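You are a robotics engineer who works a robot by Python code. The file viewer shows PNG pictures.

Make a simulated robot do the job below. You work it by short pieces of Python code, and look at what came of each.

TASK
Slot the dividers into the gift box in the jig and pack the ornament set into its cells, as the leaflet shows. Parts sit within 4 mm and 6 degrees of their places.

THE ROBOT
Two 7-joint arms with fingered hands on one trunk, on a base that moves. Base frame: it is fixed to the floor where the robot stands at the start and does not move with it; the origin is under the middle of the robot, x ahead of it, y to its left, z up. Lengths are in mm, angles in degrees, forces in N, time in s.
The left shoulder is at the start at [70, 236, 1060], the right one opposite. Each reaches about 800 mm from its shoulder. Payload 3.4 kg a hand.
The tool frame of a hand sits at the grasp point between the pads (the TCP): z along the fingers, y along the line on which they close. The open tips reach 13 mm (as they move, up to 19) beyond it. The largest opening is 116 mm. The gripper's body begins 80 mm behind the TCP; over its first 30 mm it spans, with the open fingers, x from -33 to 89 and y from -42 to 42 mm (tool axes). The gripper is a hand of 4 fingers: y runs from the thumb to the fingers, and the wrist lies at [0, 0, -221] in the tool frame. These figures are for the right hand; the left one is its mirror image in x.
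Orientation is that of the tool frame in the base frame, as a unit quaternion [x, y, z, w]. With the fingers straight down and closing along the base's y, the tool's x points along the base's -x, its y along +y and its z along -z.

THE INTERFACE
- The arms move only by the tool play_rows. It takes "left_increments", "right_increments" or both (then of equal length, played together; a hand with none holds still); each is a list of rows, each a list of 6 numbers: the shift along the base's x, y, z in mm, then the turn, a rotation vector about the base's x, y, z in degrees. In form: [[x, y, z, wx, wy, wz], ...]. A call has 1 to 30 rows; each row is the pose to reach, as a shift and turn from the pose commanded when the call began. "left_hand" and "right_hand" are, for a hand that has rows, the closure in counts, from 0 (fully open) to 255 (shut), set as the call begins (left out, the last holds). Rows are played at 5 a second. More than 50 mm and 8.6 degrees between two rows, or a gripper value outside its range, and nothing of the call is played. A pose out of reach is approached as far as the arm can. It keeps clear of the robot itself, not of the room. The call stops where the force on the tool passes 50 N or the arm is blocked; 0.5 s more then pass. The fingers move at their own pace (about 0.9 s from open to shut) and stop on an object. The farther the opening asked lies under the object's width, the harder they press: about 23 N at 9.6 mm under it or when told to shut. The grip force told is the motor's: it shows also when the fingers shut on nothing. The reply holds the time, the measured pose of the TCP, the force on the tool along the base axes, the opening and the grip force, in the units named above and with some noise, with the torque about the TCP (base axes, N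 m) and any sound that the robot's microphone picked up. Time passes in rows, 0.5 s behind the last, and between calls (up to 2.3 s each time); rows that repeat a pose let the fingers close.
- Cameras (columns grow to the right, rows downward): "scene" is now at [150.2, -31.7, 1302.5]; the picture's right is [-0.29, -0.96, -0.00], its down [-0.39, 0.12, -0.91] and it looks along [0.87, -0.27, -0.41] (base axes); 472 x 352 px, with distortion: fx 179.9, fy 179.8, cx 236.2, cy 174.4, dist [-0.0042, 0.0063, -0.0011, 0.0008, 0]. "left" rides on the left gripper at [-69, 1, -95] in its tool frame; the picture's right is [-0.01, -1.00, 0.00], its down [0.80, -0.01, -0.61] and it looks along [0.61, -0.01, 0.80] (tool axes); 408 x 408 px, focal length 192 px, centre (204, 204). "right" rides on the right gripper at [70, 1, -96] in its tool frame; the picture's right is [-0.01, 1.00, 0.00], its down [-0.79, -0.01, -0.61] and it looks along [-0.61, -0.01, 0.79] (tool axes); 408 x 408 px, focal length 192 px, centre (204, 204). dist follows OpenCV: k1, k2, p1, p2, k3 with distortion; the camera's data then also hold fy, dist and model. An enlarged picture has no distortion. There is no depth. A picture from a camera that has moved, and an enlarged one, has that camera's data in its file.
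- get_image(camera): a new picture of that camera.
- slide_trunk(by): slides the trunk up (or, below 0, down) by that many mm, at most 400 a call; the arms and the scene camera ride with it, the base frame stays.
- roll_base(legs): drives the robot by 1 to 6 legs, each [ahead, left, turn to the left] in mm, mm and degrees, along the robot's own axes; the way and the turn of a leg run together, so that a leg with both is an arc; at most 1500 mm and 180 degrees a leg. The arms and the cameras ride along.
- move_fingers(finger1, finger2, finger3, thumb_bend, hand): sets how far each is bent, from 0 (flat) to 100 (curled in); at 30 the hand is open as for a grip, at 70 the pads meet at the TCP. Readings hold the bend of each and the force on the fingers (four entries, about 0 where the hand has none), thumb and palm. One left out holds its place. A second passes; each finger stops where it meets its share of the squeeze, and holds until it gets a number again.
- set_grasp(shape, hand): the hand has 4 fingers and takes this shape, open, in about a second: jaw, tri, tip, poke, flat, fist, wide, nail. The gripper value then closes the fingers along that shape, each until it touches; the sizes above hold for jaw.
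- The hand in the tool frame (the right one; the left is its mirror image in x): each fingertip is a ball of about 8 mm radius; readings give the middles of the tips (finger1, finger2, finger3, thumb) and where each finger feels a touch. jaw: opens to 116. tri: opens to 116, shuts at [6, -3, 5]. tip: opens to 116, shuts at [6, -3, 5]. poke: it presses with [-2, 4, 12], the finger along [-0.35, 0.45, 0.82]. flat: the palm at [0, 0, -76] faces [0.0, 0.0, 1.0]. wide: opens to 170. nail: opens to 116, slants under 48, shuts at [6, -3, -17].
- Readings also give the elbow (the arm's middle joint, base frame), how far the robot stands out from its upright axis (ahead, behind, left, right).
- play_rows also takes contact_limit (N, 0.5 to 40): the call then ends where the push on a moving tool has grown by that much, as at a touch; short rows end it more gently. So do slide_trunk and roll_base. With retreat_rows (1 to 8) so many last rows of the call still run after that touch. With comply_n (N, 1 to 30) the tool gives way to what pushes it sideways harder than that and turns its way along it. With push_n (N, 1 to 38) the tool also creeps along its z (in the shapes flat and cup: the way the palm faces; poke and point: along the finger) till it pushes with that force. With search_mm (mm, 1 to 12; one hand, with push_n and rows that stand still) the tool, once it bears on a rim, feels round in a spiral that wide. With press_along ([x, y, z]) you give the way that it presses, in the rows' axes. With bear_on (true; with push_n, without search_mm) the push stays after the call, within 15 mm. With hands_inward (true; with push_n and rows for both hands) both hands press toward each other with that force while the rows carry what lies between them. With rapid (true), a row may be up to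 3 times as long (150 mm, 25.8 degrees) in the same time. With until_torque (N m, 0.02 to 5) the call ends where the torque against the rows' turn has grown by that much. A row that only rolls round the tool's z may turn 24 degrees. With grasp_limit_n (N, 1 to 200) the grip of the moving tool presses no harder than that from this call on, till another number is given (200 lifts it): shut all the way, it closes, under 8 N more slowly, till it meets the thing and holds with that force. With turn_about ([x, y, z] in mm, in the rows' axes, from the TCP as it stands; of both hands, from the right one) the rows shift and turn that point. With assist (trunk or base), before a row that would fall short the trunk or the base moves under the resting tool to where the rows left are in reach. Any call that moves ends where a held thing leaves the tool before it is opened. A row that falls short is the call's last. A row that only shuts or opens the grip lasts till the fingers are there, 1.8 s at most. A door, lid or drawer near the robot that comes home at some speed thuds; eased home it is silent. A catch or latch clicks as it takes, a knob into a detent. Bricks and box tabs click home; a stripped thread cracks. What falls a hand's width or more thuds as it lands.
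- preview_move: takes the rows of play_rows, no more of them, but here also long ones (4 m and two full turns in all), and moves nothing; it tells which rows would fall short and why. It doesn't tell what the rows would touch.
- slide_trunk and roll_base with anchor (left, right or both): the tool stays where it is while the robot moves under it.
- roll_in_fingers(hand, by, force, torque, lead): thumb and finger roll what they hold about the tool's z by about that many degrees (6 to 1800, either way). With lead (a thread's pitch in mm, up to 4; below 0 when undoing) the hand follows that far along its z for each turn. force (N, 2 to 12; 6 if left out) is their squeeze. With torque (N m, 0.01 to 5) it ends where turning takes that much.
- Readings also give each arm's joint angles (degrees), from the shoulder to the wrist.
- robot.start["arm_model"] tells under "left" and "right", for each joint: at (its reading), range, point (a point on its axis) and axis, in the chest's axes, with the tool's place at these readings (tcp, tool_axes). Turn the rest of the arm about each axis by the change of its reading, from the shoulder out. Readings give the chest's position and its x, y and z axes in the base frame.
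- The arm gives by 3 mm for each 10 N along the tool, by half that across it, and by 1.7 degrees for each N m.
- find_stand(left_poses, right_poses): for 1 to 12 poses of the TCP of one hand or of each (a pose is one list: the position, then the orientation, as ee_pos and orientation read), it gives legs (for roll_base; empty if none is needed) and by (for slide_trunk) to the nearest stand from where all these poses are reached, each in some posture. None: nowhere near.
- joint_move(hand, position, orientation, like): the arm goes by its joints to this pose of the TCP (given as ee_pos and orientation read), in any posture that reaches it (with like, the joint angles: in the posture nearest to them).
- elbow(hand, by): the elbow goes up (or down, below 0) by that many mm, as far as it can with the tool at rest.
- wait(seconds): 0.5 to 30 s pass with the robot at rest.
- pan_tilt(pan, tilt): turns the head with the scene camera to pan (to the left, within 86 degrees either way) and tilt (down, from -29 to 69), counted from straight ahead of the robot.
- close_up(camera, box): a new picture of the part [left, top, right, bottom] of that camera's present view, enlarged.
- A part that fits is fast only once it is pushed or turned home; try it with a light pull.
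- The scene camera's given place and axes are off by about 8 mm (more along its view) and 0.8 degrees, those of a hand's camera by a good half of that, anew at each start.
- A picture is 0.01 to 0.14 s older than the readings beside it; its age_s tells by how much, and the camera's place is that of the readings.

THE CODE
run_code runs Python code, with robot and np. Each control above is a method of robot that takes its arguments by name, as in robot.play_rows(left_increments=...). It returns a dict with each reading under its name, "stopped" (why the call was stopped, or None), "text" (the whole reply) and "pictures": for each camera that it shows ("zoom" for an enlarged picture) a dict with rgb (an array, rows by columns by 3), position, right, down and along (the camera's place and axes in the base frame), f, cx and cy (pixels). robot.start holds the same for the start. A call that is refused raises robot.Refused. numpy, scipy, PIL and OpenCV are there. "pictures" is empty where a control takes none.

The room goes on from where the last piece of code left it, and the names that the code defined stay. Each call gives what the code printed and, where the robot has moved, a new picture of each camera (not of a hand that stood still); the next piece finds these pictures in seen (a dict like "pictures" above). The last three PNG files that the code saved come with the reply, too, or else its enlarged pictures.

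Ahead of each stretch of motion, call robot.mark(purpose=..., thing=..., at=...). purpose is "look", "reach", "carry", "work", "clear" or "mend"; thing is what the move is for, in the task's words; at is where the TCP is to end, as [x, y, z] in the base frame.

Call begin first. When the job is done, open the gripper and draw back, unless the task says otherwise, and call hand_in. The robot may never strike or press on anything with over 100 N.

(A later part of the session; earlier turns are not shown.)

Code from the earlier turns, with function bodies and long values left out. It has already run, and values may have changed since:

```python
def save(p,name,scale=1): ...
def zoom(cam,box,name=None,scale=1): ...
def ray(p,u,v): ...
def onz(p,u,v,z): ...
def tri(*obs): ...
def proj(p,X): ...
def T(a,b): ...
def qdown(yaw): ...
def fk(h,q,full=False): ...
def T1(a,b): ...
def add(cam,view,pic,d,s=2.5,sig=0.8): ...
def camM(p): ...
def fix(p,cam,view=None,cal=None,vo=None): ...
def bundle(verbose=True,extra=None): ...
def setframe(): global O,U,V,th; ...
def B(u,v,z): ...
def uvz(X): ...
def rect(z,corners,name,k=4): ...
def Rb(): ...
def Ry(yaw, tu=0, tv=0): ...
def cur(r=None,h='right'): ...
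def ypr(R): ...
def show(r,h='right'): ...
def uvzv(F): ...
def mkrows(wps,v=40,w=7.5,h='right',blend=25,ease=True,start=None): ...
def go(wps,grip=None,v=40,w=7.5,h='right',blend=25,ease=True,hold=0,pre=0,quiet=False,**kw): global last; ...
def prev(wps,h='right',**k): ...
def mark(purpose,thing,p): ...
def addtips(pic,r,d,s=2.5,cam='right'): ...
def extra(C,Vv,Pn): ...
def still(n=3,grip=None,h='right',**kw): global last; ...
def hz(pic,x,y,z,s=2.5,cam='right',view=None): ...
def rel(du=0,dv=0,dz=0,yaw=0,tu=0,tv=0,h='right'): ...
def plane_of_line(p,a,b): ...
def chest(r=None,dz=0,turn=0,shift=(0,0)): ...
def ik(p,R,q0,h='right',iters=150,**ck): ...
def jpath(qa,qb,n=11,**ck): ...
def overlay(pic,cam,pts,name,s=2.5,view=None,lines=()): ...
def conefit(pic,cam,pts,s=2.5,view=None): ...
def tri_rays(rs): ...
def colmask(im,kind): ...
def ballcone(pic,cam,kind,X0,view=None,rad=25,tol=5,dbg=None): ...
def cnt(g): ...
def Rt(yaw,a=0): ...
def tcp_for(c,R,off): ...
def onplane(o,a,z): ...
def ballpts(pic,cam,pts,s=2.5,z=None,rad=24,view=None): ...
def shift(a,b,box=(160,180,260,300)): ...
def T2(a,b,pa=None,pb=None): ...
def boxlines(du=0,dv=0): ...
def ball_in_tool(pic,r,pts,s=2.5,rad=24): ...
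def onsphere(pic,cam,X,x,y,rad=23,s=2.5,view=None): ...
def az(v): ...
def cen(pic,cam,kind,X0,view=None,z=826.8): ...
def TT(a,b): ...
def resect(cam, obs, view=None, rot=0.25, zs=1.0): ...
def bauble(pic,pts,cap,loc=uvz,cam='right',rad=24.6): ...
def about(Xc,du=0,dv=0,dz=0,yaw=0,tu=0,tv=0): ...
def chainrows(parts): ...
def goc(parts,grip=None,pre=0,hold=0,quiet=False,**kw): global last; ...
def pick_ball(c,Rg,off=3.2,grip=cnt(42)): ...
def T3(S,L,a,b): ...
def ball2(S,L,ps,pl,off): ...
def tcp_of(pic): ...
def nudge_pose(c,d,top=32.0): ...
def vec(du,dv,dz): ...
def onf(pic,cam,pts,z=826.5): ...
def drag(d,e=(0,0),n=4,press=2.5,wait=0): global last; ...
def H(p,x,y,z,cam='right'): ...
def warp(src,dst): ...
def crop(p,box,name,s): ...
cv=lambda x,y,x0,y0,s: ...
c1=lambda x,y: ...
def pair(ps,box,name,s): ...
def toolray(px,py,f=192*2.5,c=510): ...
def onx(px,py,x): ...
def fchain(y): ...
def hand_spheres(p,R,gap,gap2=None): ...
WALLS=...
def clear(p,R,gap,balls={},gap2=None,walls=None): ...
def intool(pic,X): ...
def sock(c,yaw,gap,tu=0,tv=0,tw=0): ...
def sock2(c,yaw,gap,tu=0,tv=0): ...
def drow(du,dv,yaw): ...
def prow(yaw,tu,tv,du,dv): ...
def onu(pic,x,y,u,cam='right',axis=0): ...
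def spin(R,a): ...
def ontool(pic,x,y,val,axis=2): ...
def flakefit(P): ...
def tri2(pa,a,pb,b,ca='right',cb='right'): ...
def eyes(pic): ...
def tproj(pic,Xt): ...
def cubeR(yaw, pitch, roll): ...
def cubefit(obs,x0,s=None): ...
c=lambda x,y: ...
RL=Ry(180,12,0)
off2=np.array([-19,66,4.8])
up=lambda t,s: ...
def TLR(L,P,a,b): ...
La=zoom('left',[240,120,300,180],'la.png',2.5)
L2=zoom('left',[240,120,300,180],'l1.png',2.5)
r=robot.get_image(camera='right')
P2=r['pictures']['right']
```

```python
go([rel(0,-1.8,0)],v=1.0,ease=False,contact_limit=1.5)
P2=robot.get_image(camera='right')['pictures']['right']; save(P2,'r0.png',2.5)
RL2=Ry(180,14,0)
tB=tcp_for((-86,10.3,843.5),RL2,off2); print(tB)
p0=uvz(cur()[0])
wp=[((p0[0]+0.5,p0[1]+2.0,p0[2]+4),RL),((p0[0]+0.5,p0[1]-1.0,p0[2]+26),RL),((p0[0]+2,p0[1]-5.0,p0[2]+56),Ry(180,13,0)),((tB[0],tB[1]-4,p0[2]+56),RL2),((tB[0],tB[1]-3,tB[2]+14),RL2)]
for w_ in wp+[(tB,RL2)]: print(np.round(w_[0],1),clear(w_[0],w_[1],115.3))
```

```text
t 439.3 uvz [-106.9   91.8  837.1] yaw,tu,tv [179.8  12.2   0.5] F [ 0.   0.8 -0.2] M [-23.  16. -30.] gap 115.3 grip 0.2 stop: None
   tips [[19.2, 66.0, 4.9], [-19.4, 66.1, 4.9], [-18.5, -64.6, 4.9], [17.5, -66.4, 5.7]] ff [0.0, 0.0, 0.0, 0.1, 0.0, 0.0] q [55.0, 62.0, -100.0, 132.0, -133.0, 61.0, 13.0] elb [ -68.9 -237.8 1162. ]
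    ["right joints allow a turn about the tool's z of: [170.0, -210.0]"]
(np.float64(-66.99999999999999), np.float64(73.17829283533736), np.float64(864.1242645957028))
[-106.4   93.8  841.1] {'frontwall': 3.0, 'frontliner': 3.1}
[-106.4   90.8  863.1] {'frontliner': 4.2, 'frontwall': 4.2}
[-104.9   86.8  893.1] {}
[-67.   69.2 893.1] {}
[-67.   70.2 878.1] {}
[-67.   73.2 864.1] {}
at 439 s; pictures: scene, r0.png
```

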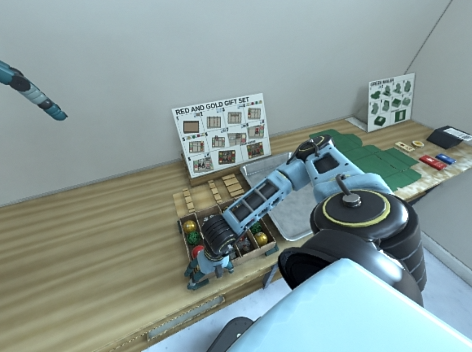

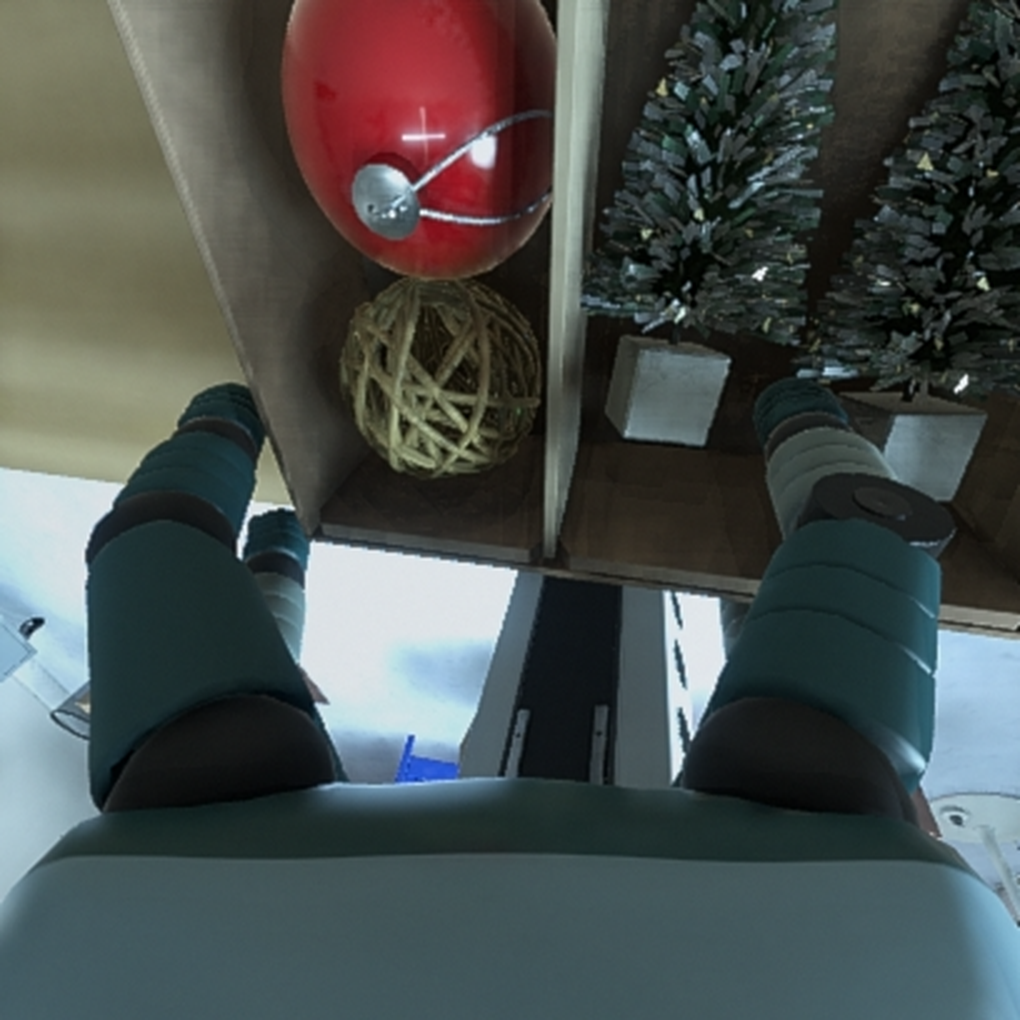

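```python
tB=tcp_for((-86,10.3,845),RL2,off2)
mark('mend','second tree',tB)
wp=[((p0[0],p0[1]+1.5,p0[2]+8),RL),((p0[0],p0[1]+1.0,p0[2]+30),RL),((p0[0]+1,p0[1]-2.0,p0[2]+58),Ry(180,12.5,0)),((tB[0],tB[1]-2,p0[2]+58),RL2),((tB[0],tB[1]-1,tB[2]+8),RL2)]
go(wp,v=10,blend=10)
S1=zoom('scene',[200,235,245,269],'s1.png',2.5)
L1=zoom('left',[240,120,300,180],'l1.png',2.5)
P1=robot.get_image(camera='right')['pictures']['right']; save(P1,'r1.png',2.5)
```

```text
t 442.5 uvz [-66.1  71.8 872.3] yaw,tu,tv [-179.9   14.    -0.3] F [0.2 0.5 0.4] M [ -8. -12.  30.] gap 115.3 grip 0.1 stop: None
   tips [[19.2, 66.0, 4.9], [-19.4, 66.1, 4.9], [-18.5, -64.6, 4.9], [17.5, -66.4, 5.7]] ff [0.0, 0.0, 0.1, 0.1, 0.0, 0.1] q [60.0, 71.0, -96.0, 134.0, -123.0, 59.0, 3.0] elb [ -84.7 -270.6 1194.8]
    ["right joints allow a turn about the tool's z of: [170.0, -180.0]"]
at 442 s; pictures: scene, right, s1.png, l1.png, r1.png
```

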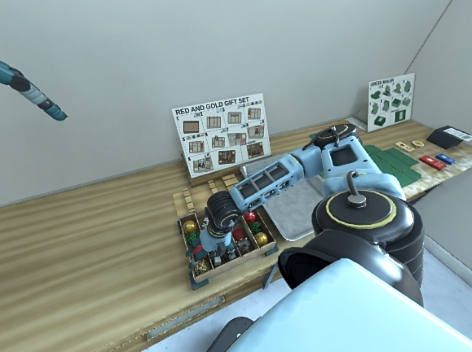

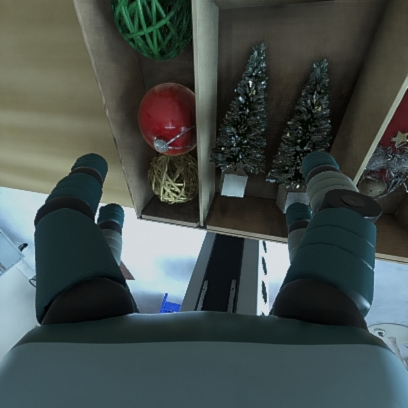

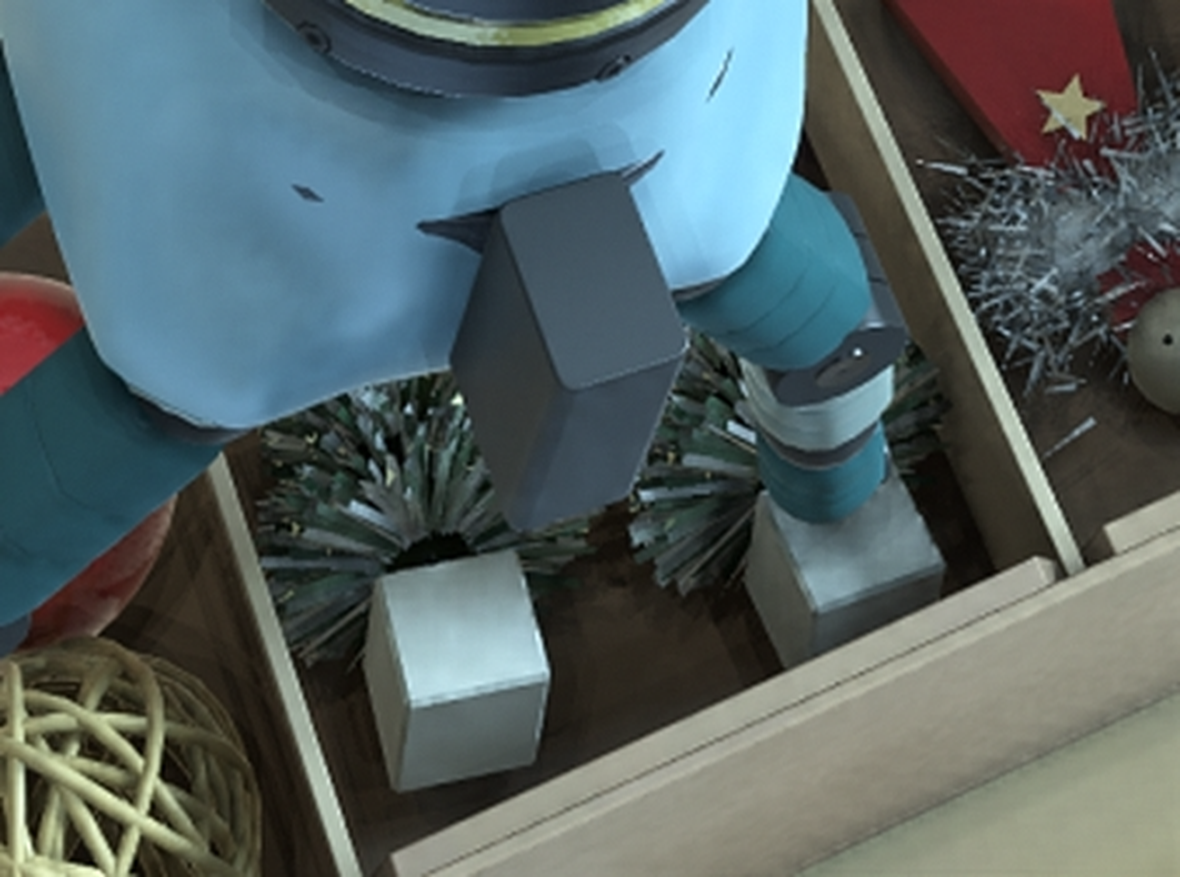

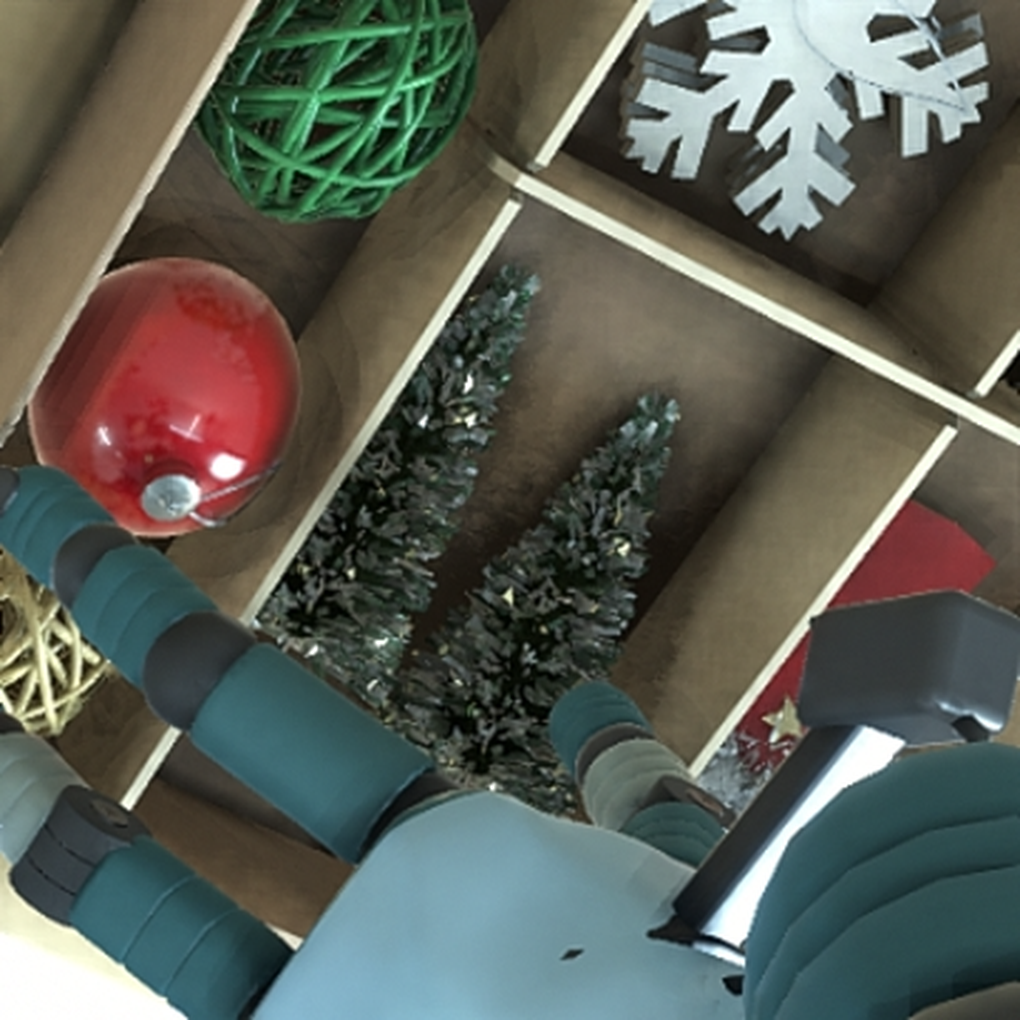

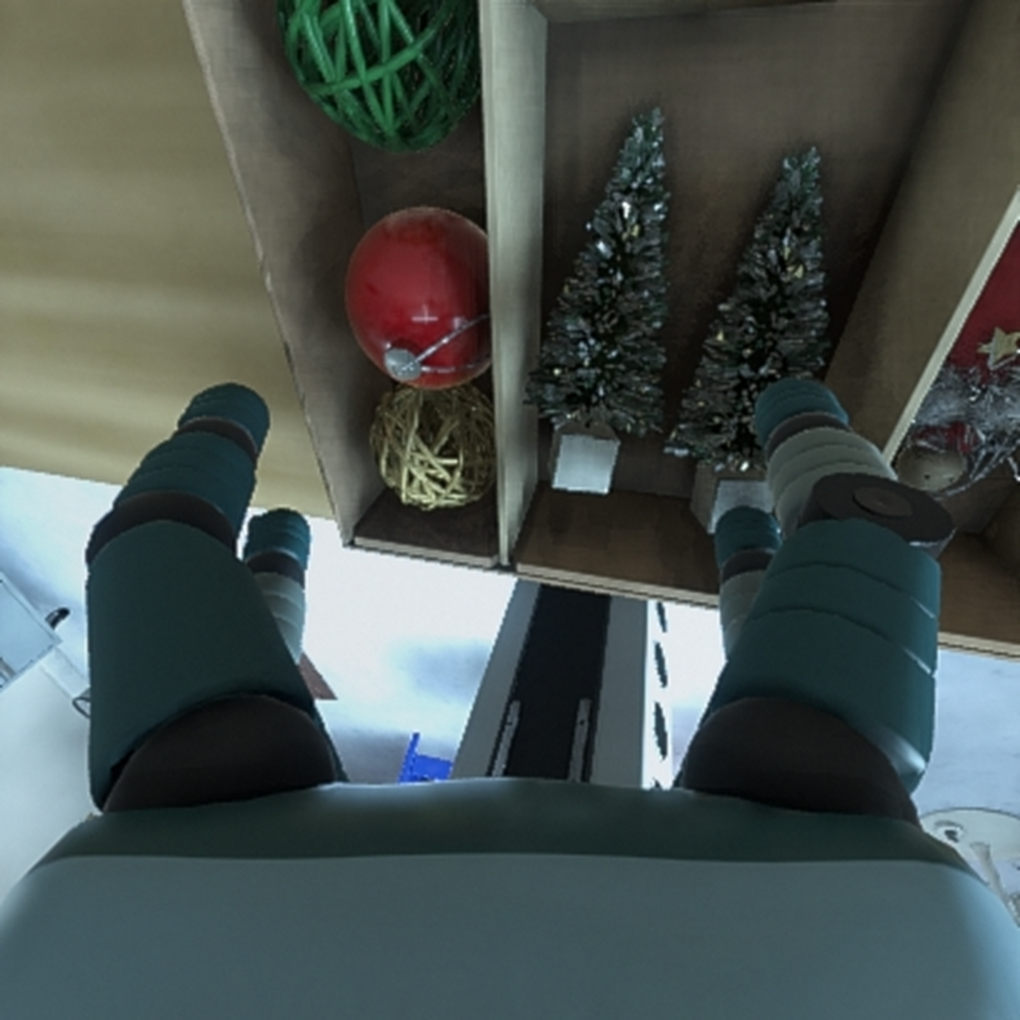

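```python
print('scene c2 OL',H(S1,817,613,836,'scene'),'OR',H(S1,943,560,832.4,'scene'),'c1 OL',H(S1,410,708,836,'scene'),'OR',H(S1,549,676,832.4,'scene'),'FL',H(S1,382,580,832.2,'scene'),'FR',H(S1,518,552,828.2,'scene'))
print('d1',H(S1,345,860,853.8,'scene'),'d2',H(S1,1070,570,853.8,'scene'),'liner',H(S1,700,712,854.2,'scene'))
p,R=cur(); c=uvz(p+R.apply(off2)); print('f2 readings',c,'by scene',H(S1,822,460,c[2],'scene'),'by right',H(P1,748,537,c[2]))
print('right: tips',H(P1,652,108,806),H(P1,806,148,806),'c2 FL',H(P1,719,481,832.2),'d1',H(P1,505,565,853.8),H(P1,487,5,853.8),'d2',H(P1,890,460,853.8),H(P1,1015,205,853.8))
print('left tips',H(L1,522,268,806,'left'),H(L1,663,397,806,'left'))
```

```text
scene c2 OL [-98.   15.2 836. ] OR [-97.2  -2.8 832.4] c1 OL [-88.3  66.7 836. ] OR [-90.4  49.  832.4] FL [-70.7  64.8 832.2] FR [-72.9  47.3 828.2]
d1 [-107.7   80.   853.8] d2 [-111.5  -13.8  853.8] liner [-109.    34.8  854.2]
f2 readings [-85.    8.9 851.6] by scene [-86.    9.3 851.6] by right [-86.6   9.5 851.6]
right: tips [ 10.4  53.  806. ] [  2.   14.2 806. ] c2 FL [-81.1  17.  832.2] d1 [-111.8   80.9  853.8] [ 22.7  82.3 853.8] d2 [-56.6 -13.3 853.8] [ -5.9 -11.3 853.8]
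left tips [ 10.1  53.6 806. ] [  1.7  14.2 806. ]
at 442 s; pictures: none, as the robot has not moved
```

```python
p0=uvz(cur()[0])
mark('mend','second tree',(p0[0]+13,p0[1]+1,864))
go([((p0[0]-0.5,p0[1]+1.0,864.2),RL2)],v=4,contact_limit=1.5,quiet=True)
go([((p0[0]+10.5,p0[1]+1.0,864.0),RL2)],v=2,ease=False,contact_limit=1.5)
S1=zoom('scene',[200,235,245,269],'s1.png',2.5)
L1=zoom('left',[240,120,300,180],'l1.png',2.5)
P1=robot.get_image(camera='right')['pictures']['right']; save(P1,'r1.png',2.5)
```

```text
t 445.6 uvz [-53.6  73.1 863.9] yaw,tu,tv [180.   14.1  -0.1] F [-0.9  0.3  0.2] M [  8.  12. -10.] gap 115.3 grip 0.2 stop: None
   tips [[19.2, 66.0, 4.9], [-19.4, 66.1, 4.9], [-18.5, -64.6, 4.9], [17.5, -66.4, 5.7]] ff [0.0, 0.1, 0.1, 0.0, 0.0, 0.0] q [60.0, 70.0, -96.0, 130.0, -122.0, 57.0, 0.0] elb [ -81.7 -261.8 1189.1]
    ["right joints allow a turn about the tool's z of: [170.0, -180.0]"]
at 446 s; pictures: scene, right, s1.png, l1.png, r1.png
```

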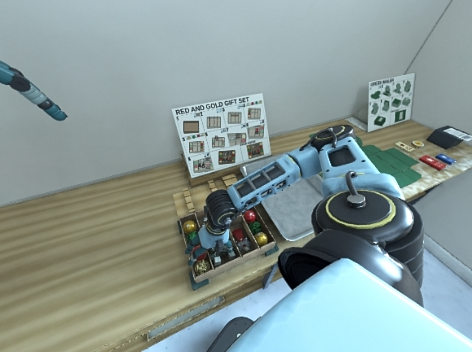

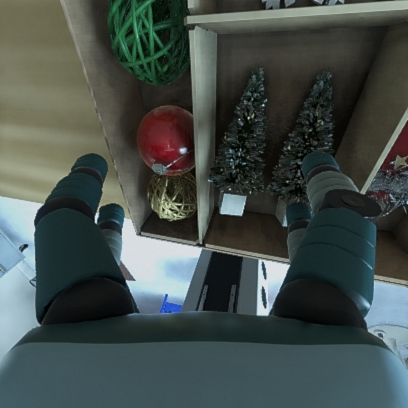

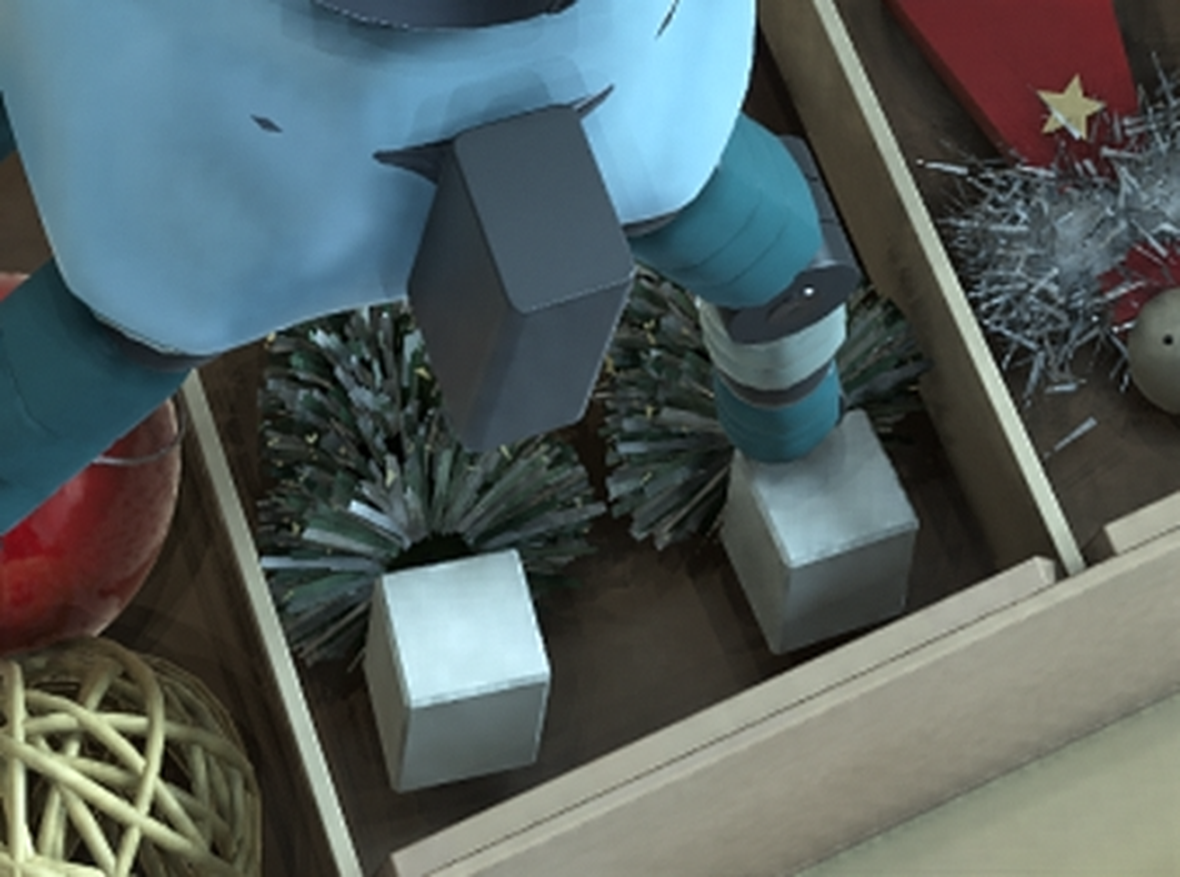

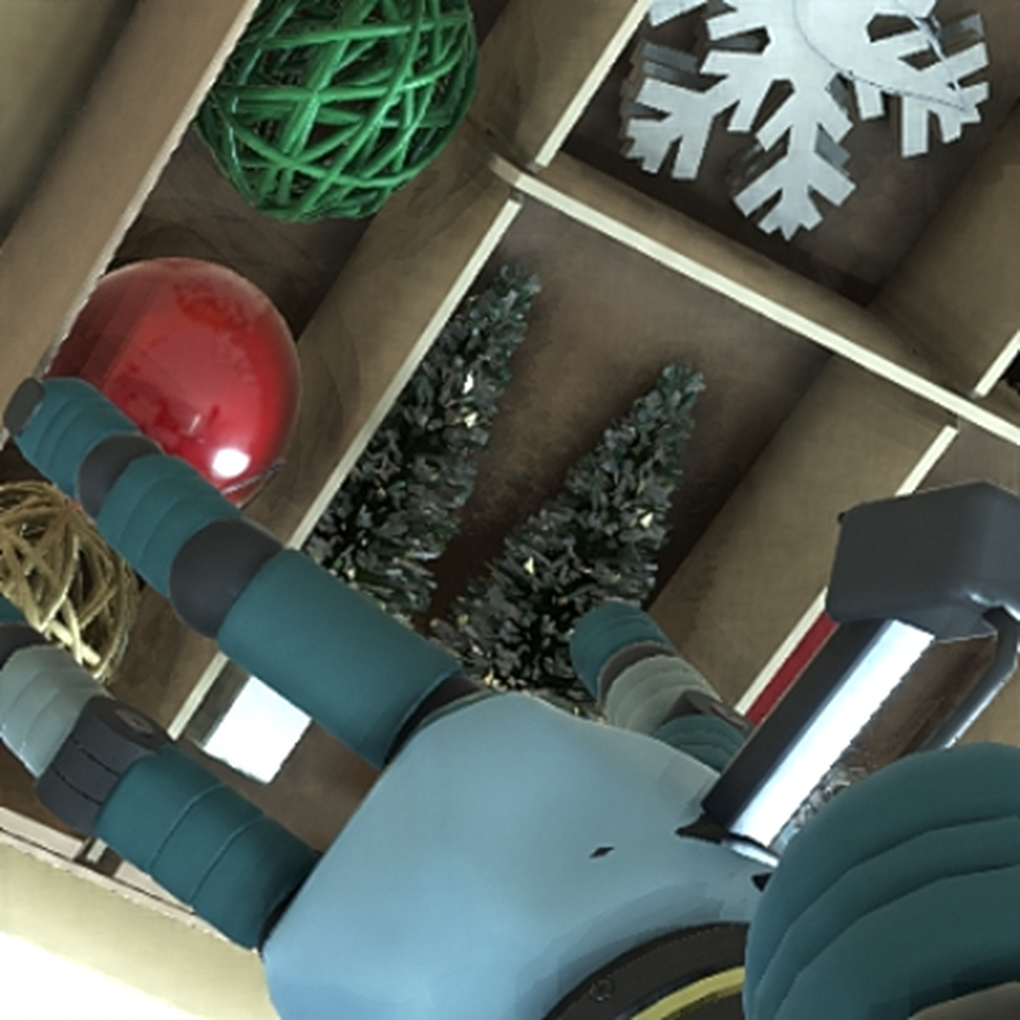

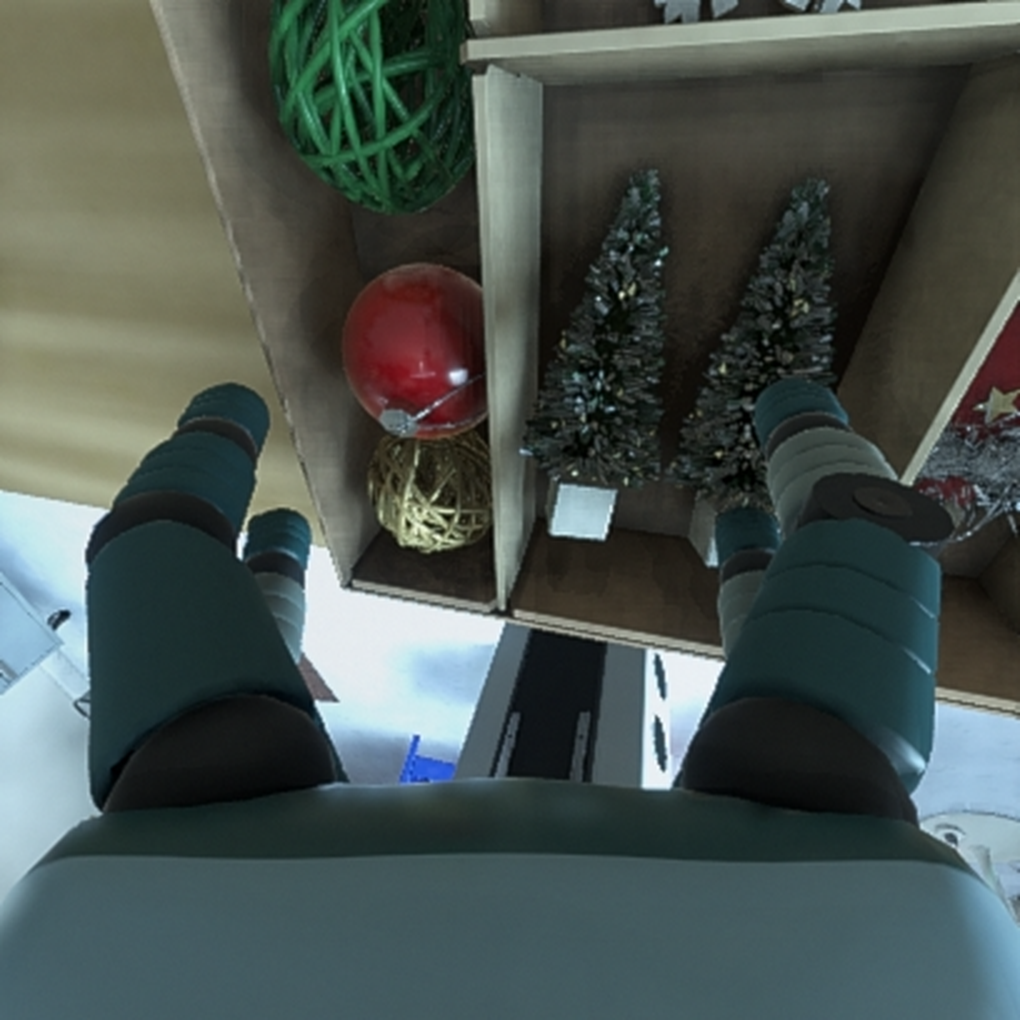

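```python
print('scene c2 OL',H(S1,791,568,836,'scene'),'OR',H(S1,918,522,832.4,'scene'),'FR',H(S1,862,411,828.2,'scene'),'c1 OL',H(S1,410,708,836,'scene'),'OR',H(S1,549,676,832.4,'scene'))
print('right: tips',H(P1,648,170,806),H(P1,816,179,806),'d1',H(P1,502,608,853.8),H(P1,480,78,853.8),'d2',H(P1,905,480,853.8),H(P1,1018,280,853.8),'cross',H(P1,640,43,853.8),H(P1,820,28,853.8))
print('floor edges',H(P1,543,86,803.3),H(P1,970,68,803.3),H(P1,540,400,803.3),H(P1,880,300,803.3))
print('left tips',H(L1,522,268,806,'left'),H(L1,685,366,806,'left'))
```

```text
scene c2 OL [-91.5  16.1 836. ] OR [-91.5  -1.7 832.4] FR [-73.9  -1.1 828.2] c1 OL [-88.3  66.6 836. ] OR [-90.4  49.  832.4]
right: tips [ 10.1  52.8 806. ] [  8.3  13.3 806. ] d1 [-110.3   80.7  853.8] [ 24.7  81.9 853.8] d2 [-43.4 -11.6 853.8] [ -3.3 -11.  853.8] cross [ 28.   55.6 853.8] [ 28.6  30.2 853.8]
floor edges [ 27.1  81.1 803.3] [ 27.5 -10.2 803.3] [-56.5  79.5 803.3] [-18.4 -11.9 803.3]
left tips [ 10.1  53.5 806. ] [  8.2  14.1 806. ]
at 446 s; pictures: none, as the robot has not moved
```

```python
go([rel(2.6,0,0)],v=1.3,ease=False,contact_limit=1.5)
S1=zoom('scene',[200,235,245,269],'s1.png',2.5)
L1=zoom('left',[240,120,300,180],'l1.png',2.5)
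print(WALLS)
```

```text
t 446.5 uvz [-51.7  73.7 864.2] yaw,tu,tv [180.   14.1  -0.1] F [-0.4  0.3  0. ] M [  2. -10.   0.] gap 115.3 grip 0.1 stop: None
   tips [[19.2, 66.0, 4.9], [-19.4, 66.1, 4.9], [-18.5, -64.6, 4.9], [17.5, -66.4, 5.7]] ff [0.1, 0.1, 0.0, 0.1, 0.1, 0.0] q [60.0, 70.0, -96.0, 129.0, -121.0, 57.0, -0.0] elb [ -81.7 -261.8 1189.1]
    ["right joints allow a turn about the tool's z of: [170.0, -180.0]"]
{'frontliner': ((-113.2, -141.5, 800), (-107.2, 141.5, 854.2)), 'frontwall': ((-113.2, -141.5, 800), (-111, 141.5, 855.2)), 'backliner': ((107.2, -141.5, 800), (113.2, 141.5, 854.2)), 'backwall': ((111, -141.5, 800), (113.2, 141.5, 855.2)), 'leftwall': ((-113, 139.3, 800), (113, 141.5, 855.2)), 'rightwall': ((-113, -141.5, 800), (113, -139.3, 855.2)), 'd1': ((-110, 79.5, 800), (110, 81.8, 853.8)), 'd2': ((-110, -14.9, 800), (110, -12.5, 853.8)), 'd3': ((-110, -81.8, 800), (110, -79.5, 853.8)), 'cross': ((28.1, -86, 800), (30.5, 86, 853.8)), 'floor': ((-113, -141, 790), (113, 141, 803.3))}
at 447 s; pictures: scene, s1.png, l1.png
```

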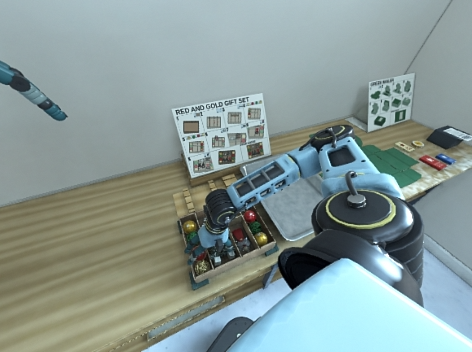

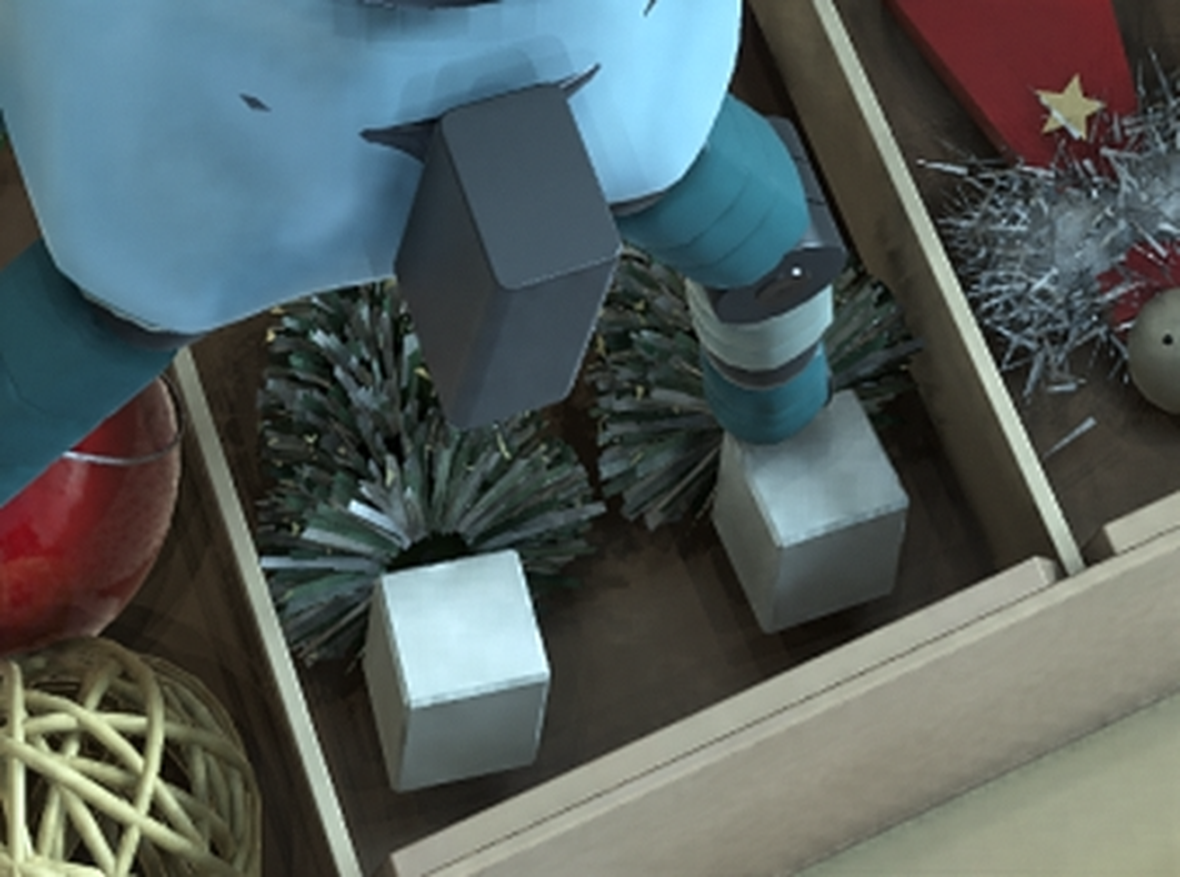

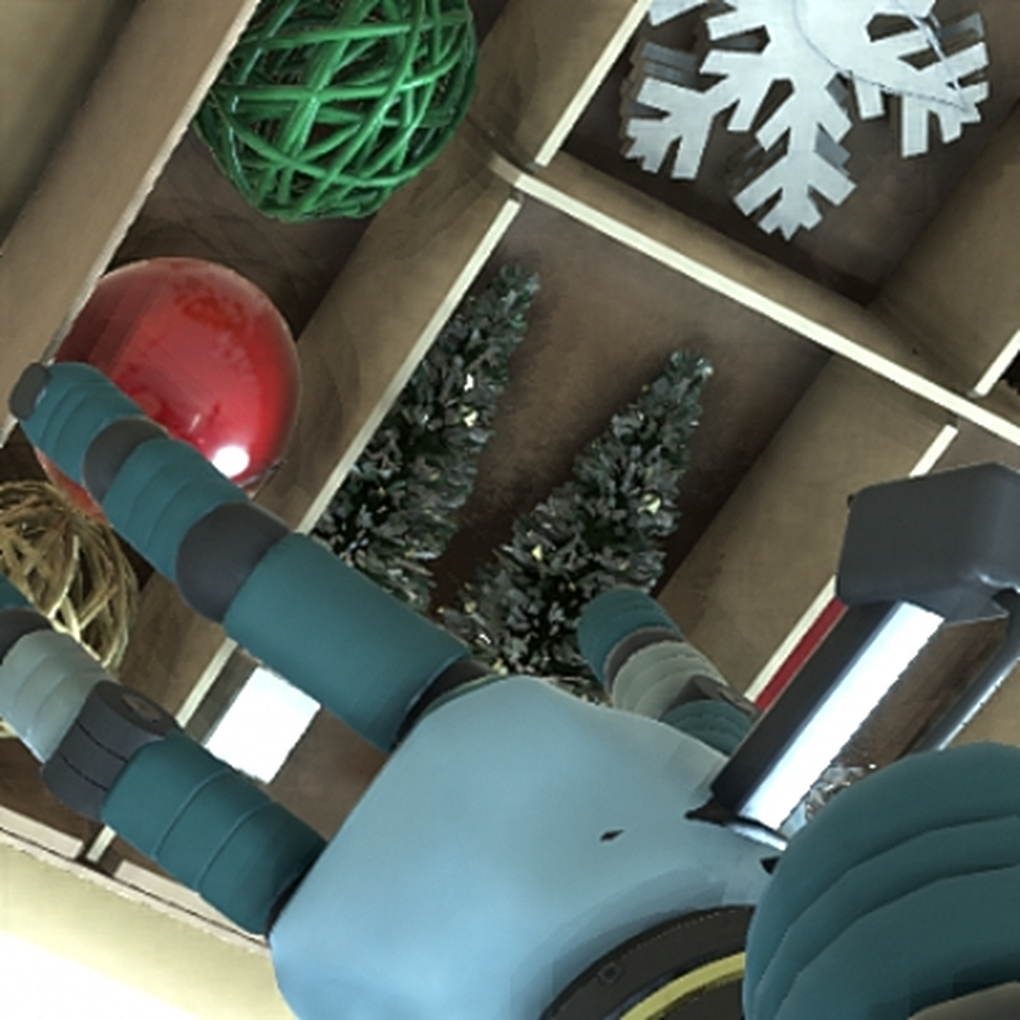

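```python
print('scene c2 OL',H(S1,779,546,836,'scene'),'OR',H(S1,907,502,832.4,'scene'),'tip',H(L1,693,353,806,'left'))
def treeballs(name,vb,vt,ub=-66,ut=10):
    d={}
    for i,t in enumerate(np.linspace(0.22,1,12)):
        r=22.5*(1-t)+3*t; d[f'{name}{i}']=((ub+(ut-ub)*t,vb+(vt-vb)*t,803.3+r*0.97),r)
    return d
balls=dict(treeballs('t2_',10,12.3)); t1=treeballs('t1_',58.5,52.3)
balls.update({'lr':((-31,112,828),30),'ls':((-81.6,112,828),25),'lg':((26,112,828),25),'lgo':((80,112,828),30),'angel':((-47,-47,815),25),'angelh':((-85,-47,812),14),'flake':((68,33,790),40),'cone':((68,-47,820),28)})
def clr(p,R,gap,balls):
    S_=np.vstack(hand_spheres(p,R,gap)); out={}
    for n,(lo,hi) in WALLS.items():
        if n=='floor': continue
        d=np.maximum(np.maximum(np.array(lo)-S_[:,:3],S_[:,:3]-np.array(hi)),0); out[n]=(np.linalg.norm(d,axis=1)-S_[:,3]).min()
    for n,(c,r) in balls.items(): out[n]=(np.linalg.norm(S_[:,:3]-np.array(c),axis=1)-S_[:,3]-r).min()
    k=min(out,key=out.get); return out[k],k
res=[]
for yaw in range(80,281,10):
  for tu in range(-28,29,4):
    for tv in range(-28,29,4):
      if np.hypot(tu,tv)>29: continue
      R=Ry(yaw,tu,tv)
      for off in ([19,66,4.8],[-19,66,4.8],[19,-66,4.8],[-19,-66,4.8]):
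        for uu in (-8,2):
          m=min(clr(tcp_for((uu,v_,815),R,off),R,115.3,balls) for v_ in (34,44))
          res.append((round(m[0],1),m[1],yaw,tu,tv,off[:2],uu))
res.sort(key=lambda r:-r[0])
seen_=set()
for r_ in res:
    if (r_[2]) in seen_: continue
    seen_.add(r_[2]); print(r_)
```

```text
scene c2 OL [-88.4  16.5 836. ] OR [-88.6  -1.3 832.4] tip [ 10.8  14.4 806. ]
(np.float64(8.2), 'leftwall', 160, 0, -4, [19, 66], 2)
(np.float64(8.0), 't2_8', 150, 24, -12, [19, 66], 2)
(np.float64(6.8), 't2_1', 170, 4, 12, [19, 66], 2)
(np.float64(4.8), 'cross', 110, -24, 12, [-19, -66], -8)
(np.float64(4.6), 'd2', 100, -24, -8, [-19, 66], 2)
(np.float64(4.6), 'd2', 280, -24, -8, [19, -66], 2)
(np.float64(4.4), 't2_7', 80, -24, 4, [-19, 66], 2)
(np.float64(4.4), 't2_7', 260, -24, 4, [19, -66], 2)
(np.float64(3.9), 'd2', 90, -24, -16, [-19, 66], 2)
(np.float64(3.9), 'd2', 270, -24, -16, [19, -66], 2)
(np.float64(3.8), 'd1', 140, 24, -12, [19, 66], -8)
(np.float64(3.6), 'd2', 120, 0, -28, [-19, 66], -8)
(np.float64(2.8), 't2_1', 180, -24, 16, [19, -66], 2)
(np.float64(2.4), 'lgo', 130, 4, -28, [-19, 66], -8)
(np.float64(0.3), 'cone', 220, 0, -28, [-19, -66], -8)
(np.float64(0.0), 't2_2', 190, -20, 20, [19, 66], 2)
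(np.float64(-0.9), 'd1', 230, 4, -28, [-19, -66], -8)
(np.float64(-1.0), 't2_4', 250, -24, 16, [19, 66], -8)
(np.float64(-1.6), 'd1', 240, 28, 0, [-19, 66], -8)
(np.float64(-2.5), 'flake', 200, 28, 0, [-19, 66], 2)
(np.float64(-2.9), 'cross', 210, -12, -24, [-19, -66], -8)
at 447 s; pictures: none, as the robot has not moved
```

```python
def clr2(p,R,gap,balls,own,extra):
    L_=hand_spheres(p,R,gap); S_=np.vstack(L_); O_=np.vstack([l for i,l in enumerate(L_) if i!=own]); out={}
    for n,(lo,hi) in WALLS.items():
        if n=='floor': continue
        d=np.maximum(np.maximum(np.array(lo)-S_[:,:3],S_[:,:3]-np.array(hi)),0); out[n]=(np.linalg.norm(d,axis=1)-S_[:,3]).min()
    for n,(c,r) in balls.items(): out[n]=(np.linalg.norm(S_[:,:3]-np.array(c),axis=1)-S_[:,3]-r).min()
    for n,(c,r) in extra.items(): out[n]=(np.linalg.norm(O_[:,:3]-np.array(c),axis=1)-O_[:,3]-r).min()
    k=min(out,key=out.get); return out[k],k
res=[]
offs=[[19,66,4.8],[19,-66,4.8],[-19,66,4.8],[-19,-66,4.8]]
for yaw in range(50,301,10):
  for tu in range(-28,29,4):
    for tv in range(-28,29,4):
      if np.hypot(tu,tv)>29: continue
      R=Ry(yaw,tu,tv)
      for own,off in enumerate(offs):
        for uu in (-6,3):
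          m=clr2(tcp_for((uu,44,815),R,off),R,115.3,balls,own,t1)
          if m[0]<2: continue
          m=min(m,clr2(tcp_for((uu,35,815),R,off),R,115.3,balls,own,t1))
          res.append((round(float(m[0]),1),m[1],yaw,tu,tv,off[:2],uu))
res.sort(key=lambda r:-r[0])
seen_=set()
for r_ in res:
    if (r_[2]) in seen_: continue
    seen_.add(r_[2]); print(r_)
```

```text
(5.6, 'd2', 100, -24, -8, [-19, 66], 3)
(5.6, 'd2', 280, -24, -8, [19, -66], 3)
(4.9, 'd2', 90, -24, -16, [-19, 66], 3)
(4.9, 'd2', 270, -24, -16, [19, -66], 3)
(4.7, 't2_7', 80, -24, 4, [-19, 66], 3)
(4.7, 't2_7', 260, -24, 4, [19, -66], 3)
(4.6, 'd2', 120, 0, -28, [-19, 66], -6)
(4.6, 'd2', 300, 0, -28, [19, -66], -6)
(4.2, 'd2', 110, -4, -28, [-19, 66], 3)
(4.2, 'd2', 290, -4, -28, [19, -66], 3)
(2.6, 'lgo', 130, 4, -28, [-19, 66], -6)
(-4.4, 't2_1', 200, -16, 24, [19, 66], -6)
at 447 s; pictures: none, as the robot has not moved
```

```python
res=[]
for yaw in range(80,131,5):
  for tu in range(-24,9,3):
    for tv in range(-24,25,3):
      if np.hypot(tu,tv)>27: continue
      R=Ry(yaw,tu,tv)
      for own in (2,3):
        off=offs[own]
        for uu in (-4,0,4):
          m=clr2(tcp_for((uu,45,813.5),R,off),R,115.3,balls,own,t1)
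          if m[0]<3: continue
          m=min(m,clr2(tcp_for((uu,37,813.5),R,off),R,115.3,balls,own,t1))
          res.append((round(float(m[0]),1),m[1],yaw,tu,tv,off[:2],uu))
res.sort(key=lambda r:-r[0])
for o in ([-19,66],[-19,-66]):
    print([r_ for r_ in res if r_[5]==o][:8]); print([r_ for r_ in res if r_[5]==o and np.hypot(r_[3],r_[4])<19][:5])
```

```text
[(6.8, 'backwall', 100, -21, -9, [-19, 66], 4), (6.4, 'd2', 95, -21, -12, [-19, 66], 4), (6.4, 'd2', 95, -21, -9, [-19, 66], 4), (6.3, 't2_8', 95, -21, -15, [-19, 66], 4), (6.3, 'd2', 95, -21, -6, [-19, 66], 4), (6.3, 'backwall', 95, -21, -3, [-19, 66], 4), (6.2, 'd2', 100, -18, -9, [-19, 66], 4), (6.1, 'd2', 100, -18, -6, [-19, 66], 4)]
[(6.1, 'd2', 100, -18, -6, [-19, 66], 4), (5.4, 't2_9', 100, -15, -9, [-19, 66], 4), (5.3, 't2_9', 100, -15, -6, [-19, 66], 4), (5.2, 't2_10', 100, -15, -3, [-19, 66], 4), (5.2, 't2_10', 105, -12, -6, [-19, 66], 4)]
[(5.5, 'd1', 95, -24, 3, [-19, -66], 0), (5.4, 'd1', 95, -24, 0, [-19, -66], 0), (5.4, 'd1', 100, -24, -3, [-19, -66], -4), (5.4, 'd1', 100, -24, 0, [-19, -66], -4), (5.1, 'frontwall', 100, -24, -6, [-19, -66], -4), (5.0, 'd1', 90, -24, 9, [-19, -66], 0), (5.0, 'frontliner', 100, -24, 3, [-19, -66], -4), (4.8, 't2_7', 90, -24, 6, [-19, -66], 0)]
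[(3.4, 't2_8', 90, -18, 3, [-19, -66], 4), (3.2, 'frontwall', 90, -18, 6, [-19, -66], 4)]
at 447 s; pictures: none, as the robot has not moved
```

```python
RN=Ry(100,-20,-10); tN=tcp_for((3,36.5,813.5),RN,off2); zN=uvzv(RN.apply([0,0,1])); print(np.round(tN,1),np.round(zN,3))
for o in offs: print(o,np.round(np.array(tN)+uvzv(RN.apply(o)),1))
p0=uvz(cur()[0])
for dv,dz,du in [(0,0,0),(8,0,0),(2,10,0),(5,20,-1),(8,30,-2),(11,45,-3),(14,60,-4)]:
    print(dv,dz,clr2(np.array(tN)+[du,dv,dz],RN,115.3,balls,2,t1),clr(np.array(tN)+[du,dv,dz],RN,115.3,t1))
wp=[((p0[0]-3,p0[1]-1,p0[2]+8),RL2),((p0[0]-3,p0[1]-5,p0[2]+42),RL2),((tN[0]-30,tN[1]+14,915),Ry(125,-10,-7)),((tN[0]-4,tN[1]+14,tN[2]+62),RN)]
prev(wp,v=25)
Sb=zoom('scene',[160,170,250,237],'sb.png',2.5)
```

```text
[ 69.2  33.4 832. ] [ 0.2 -0.3 -0.9]
[19, 66, 4.8] [  8.4   1.5 827.4]
[19, -66, 4.8] [137.1  27.  841.7]
[-19, 66, 4.8] [  3.   36.5 813.5]
[-19, -66, 4.8] [131.7  62.  827.8]
0 0 (np.float64(5.481471925497981), 'backwall') (np.float64(3.9096148498523426), 't1_9')
8 0 (np.float64(5.481471925497981), 'backwall') (np.float64(-3.1343882014826274), 't1_9')
2 10 (np.float64(7.619044489507262), 'backwall') (np.float64(7.127970969662254), 't1_8')
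5 20 (np.float64(8.341140401715023), 'backwall') (np.float64(8.341140401715023), 'backwall')
8 30 (np.float64(8.388550553738696), 'backwall') (np.float64(8.388550553738696), 'backwall')
11 45 (np.float64(15.349587267452812), 'backwall') (np.float64(15.349587267452812), 'backwall')
14 60 (np.float64(27.013461211730544), 'cross') (np.float64(27.013461211730544), 'cross')
every row is in reach
right fingertips at the last pose, as now bent (base frame): [[914.0, -210.0, 889.0], [916.0, -175.0, 875.0], [1046.0, -175.0, 889.0], [1046.0, -209.0, 902.0]]
at 447 s; pictures: scene, sb.png
```

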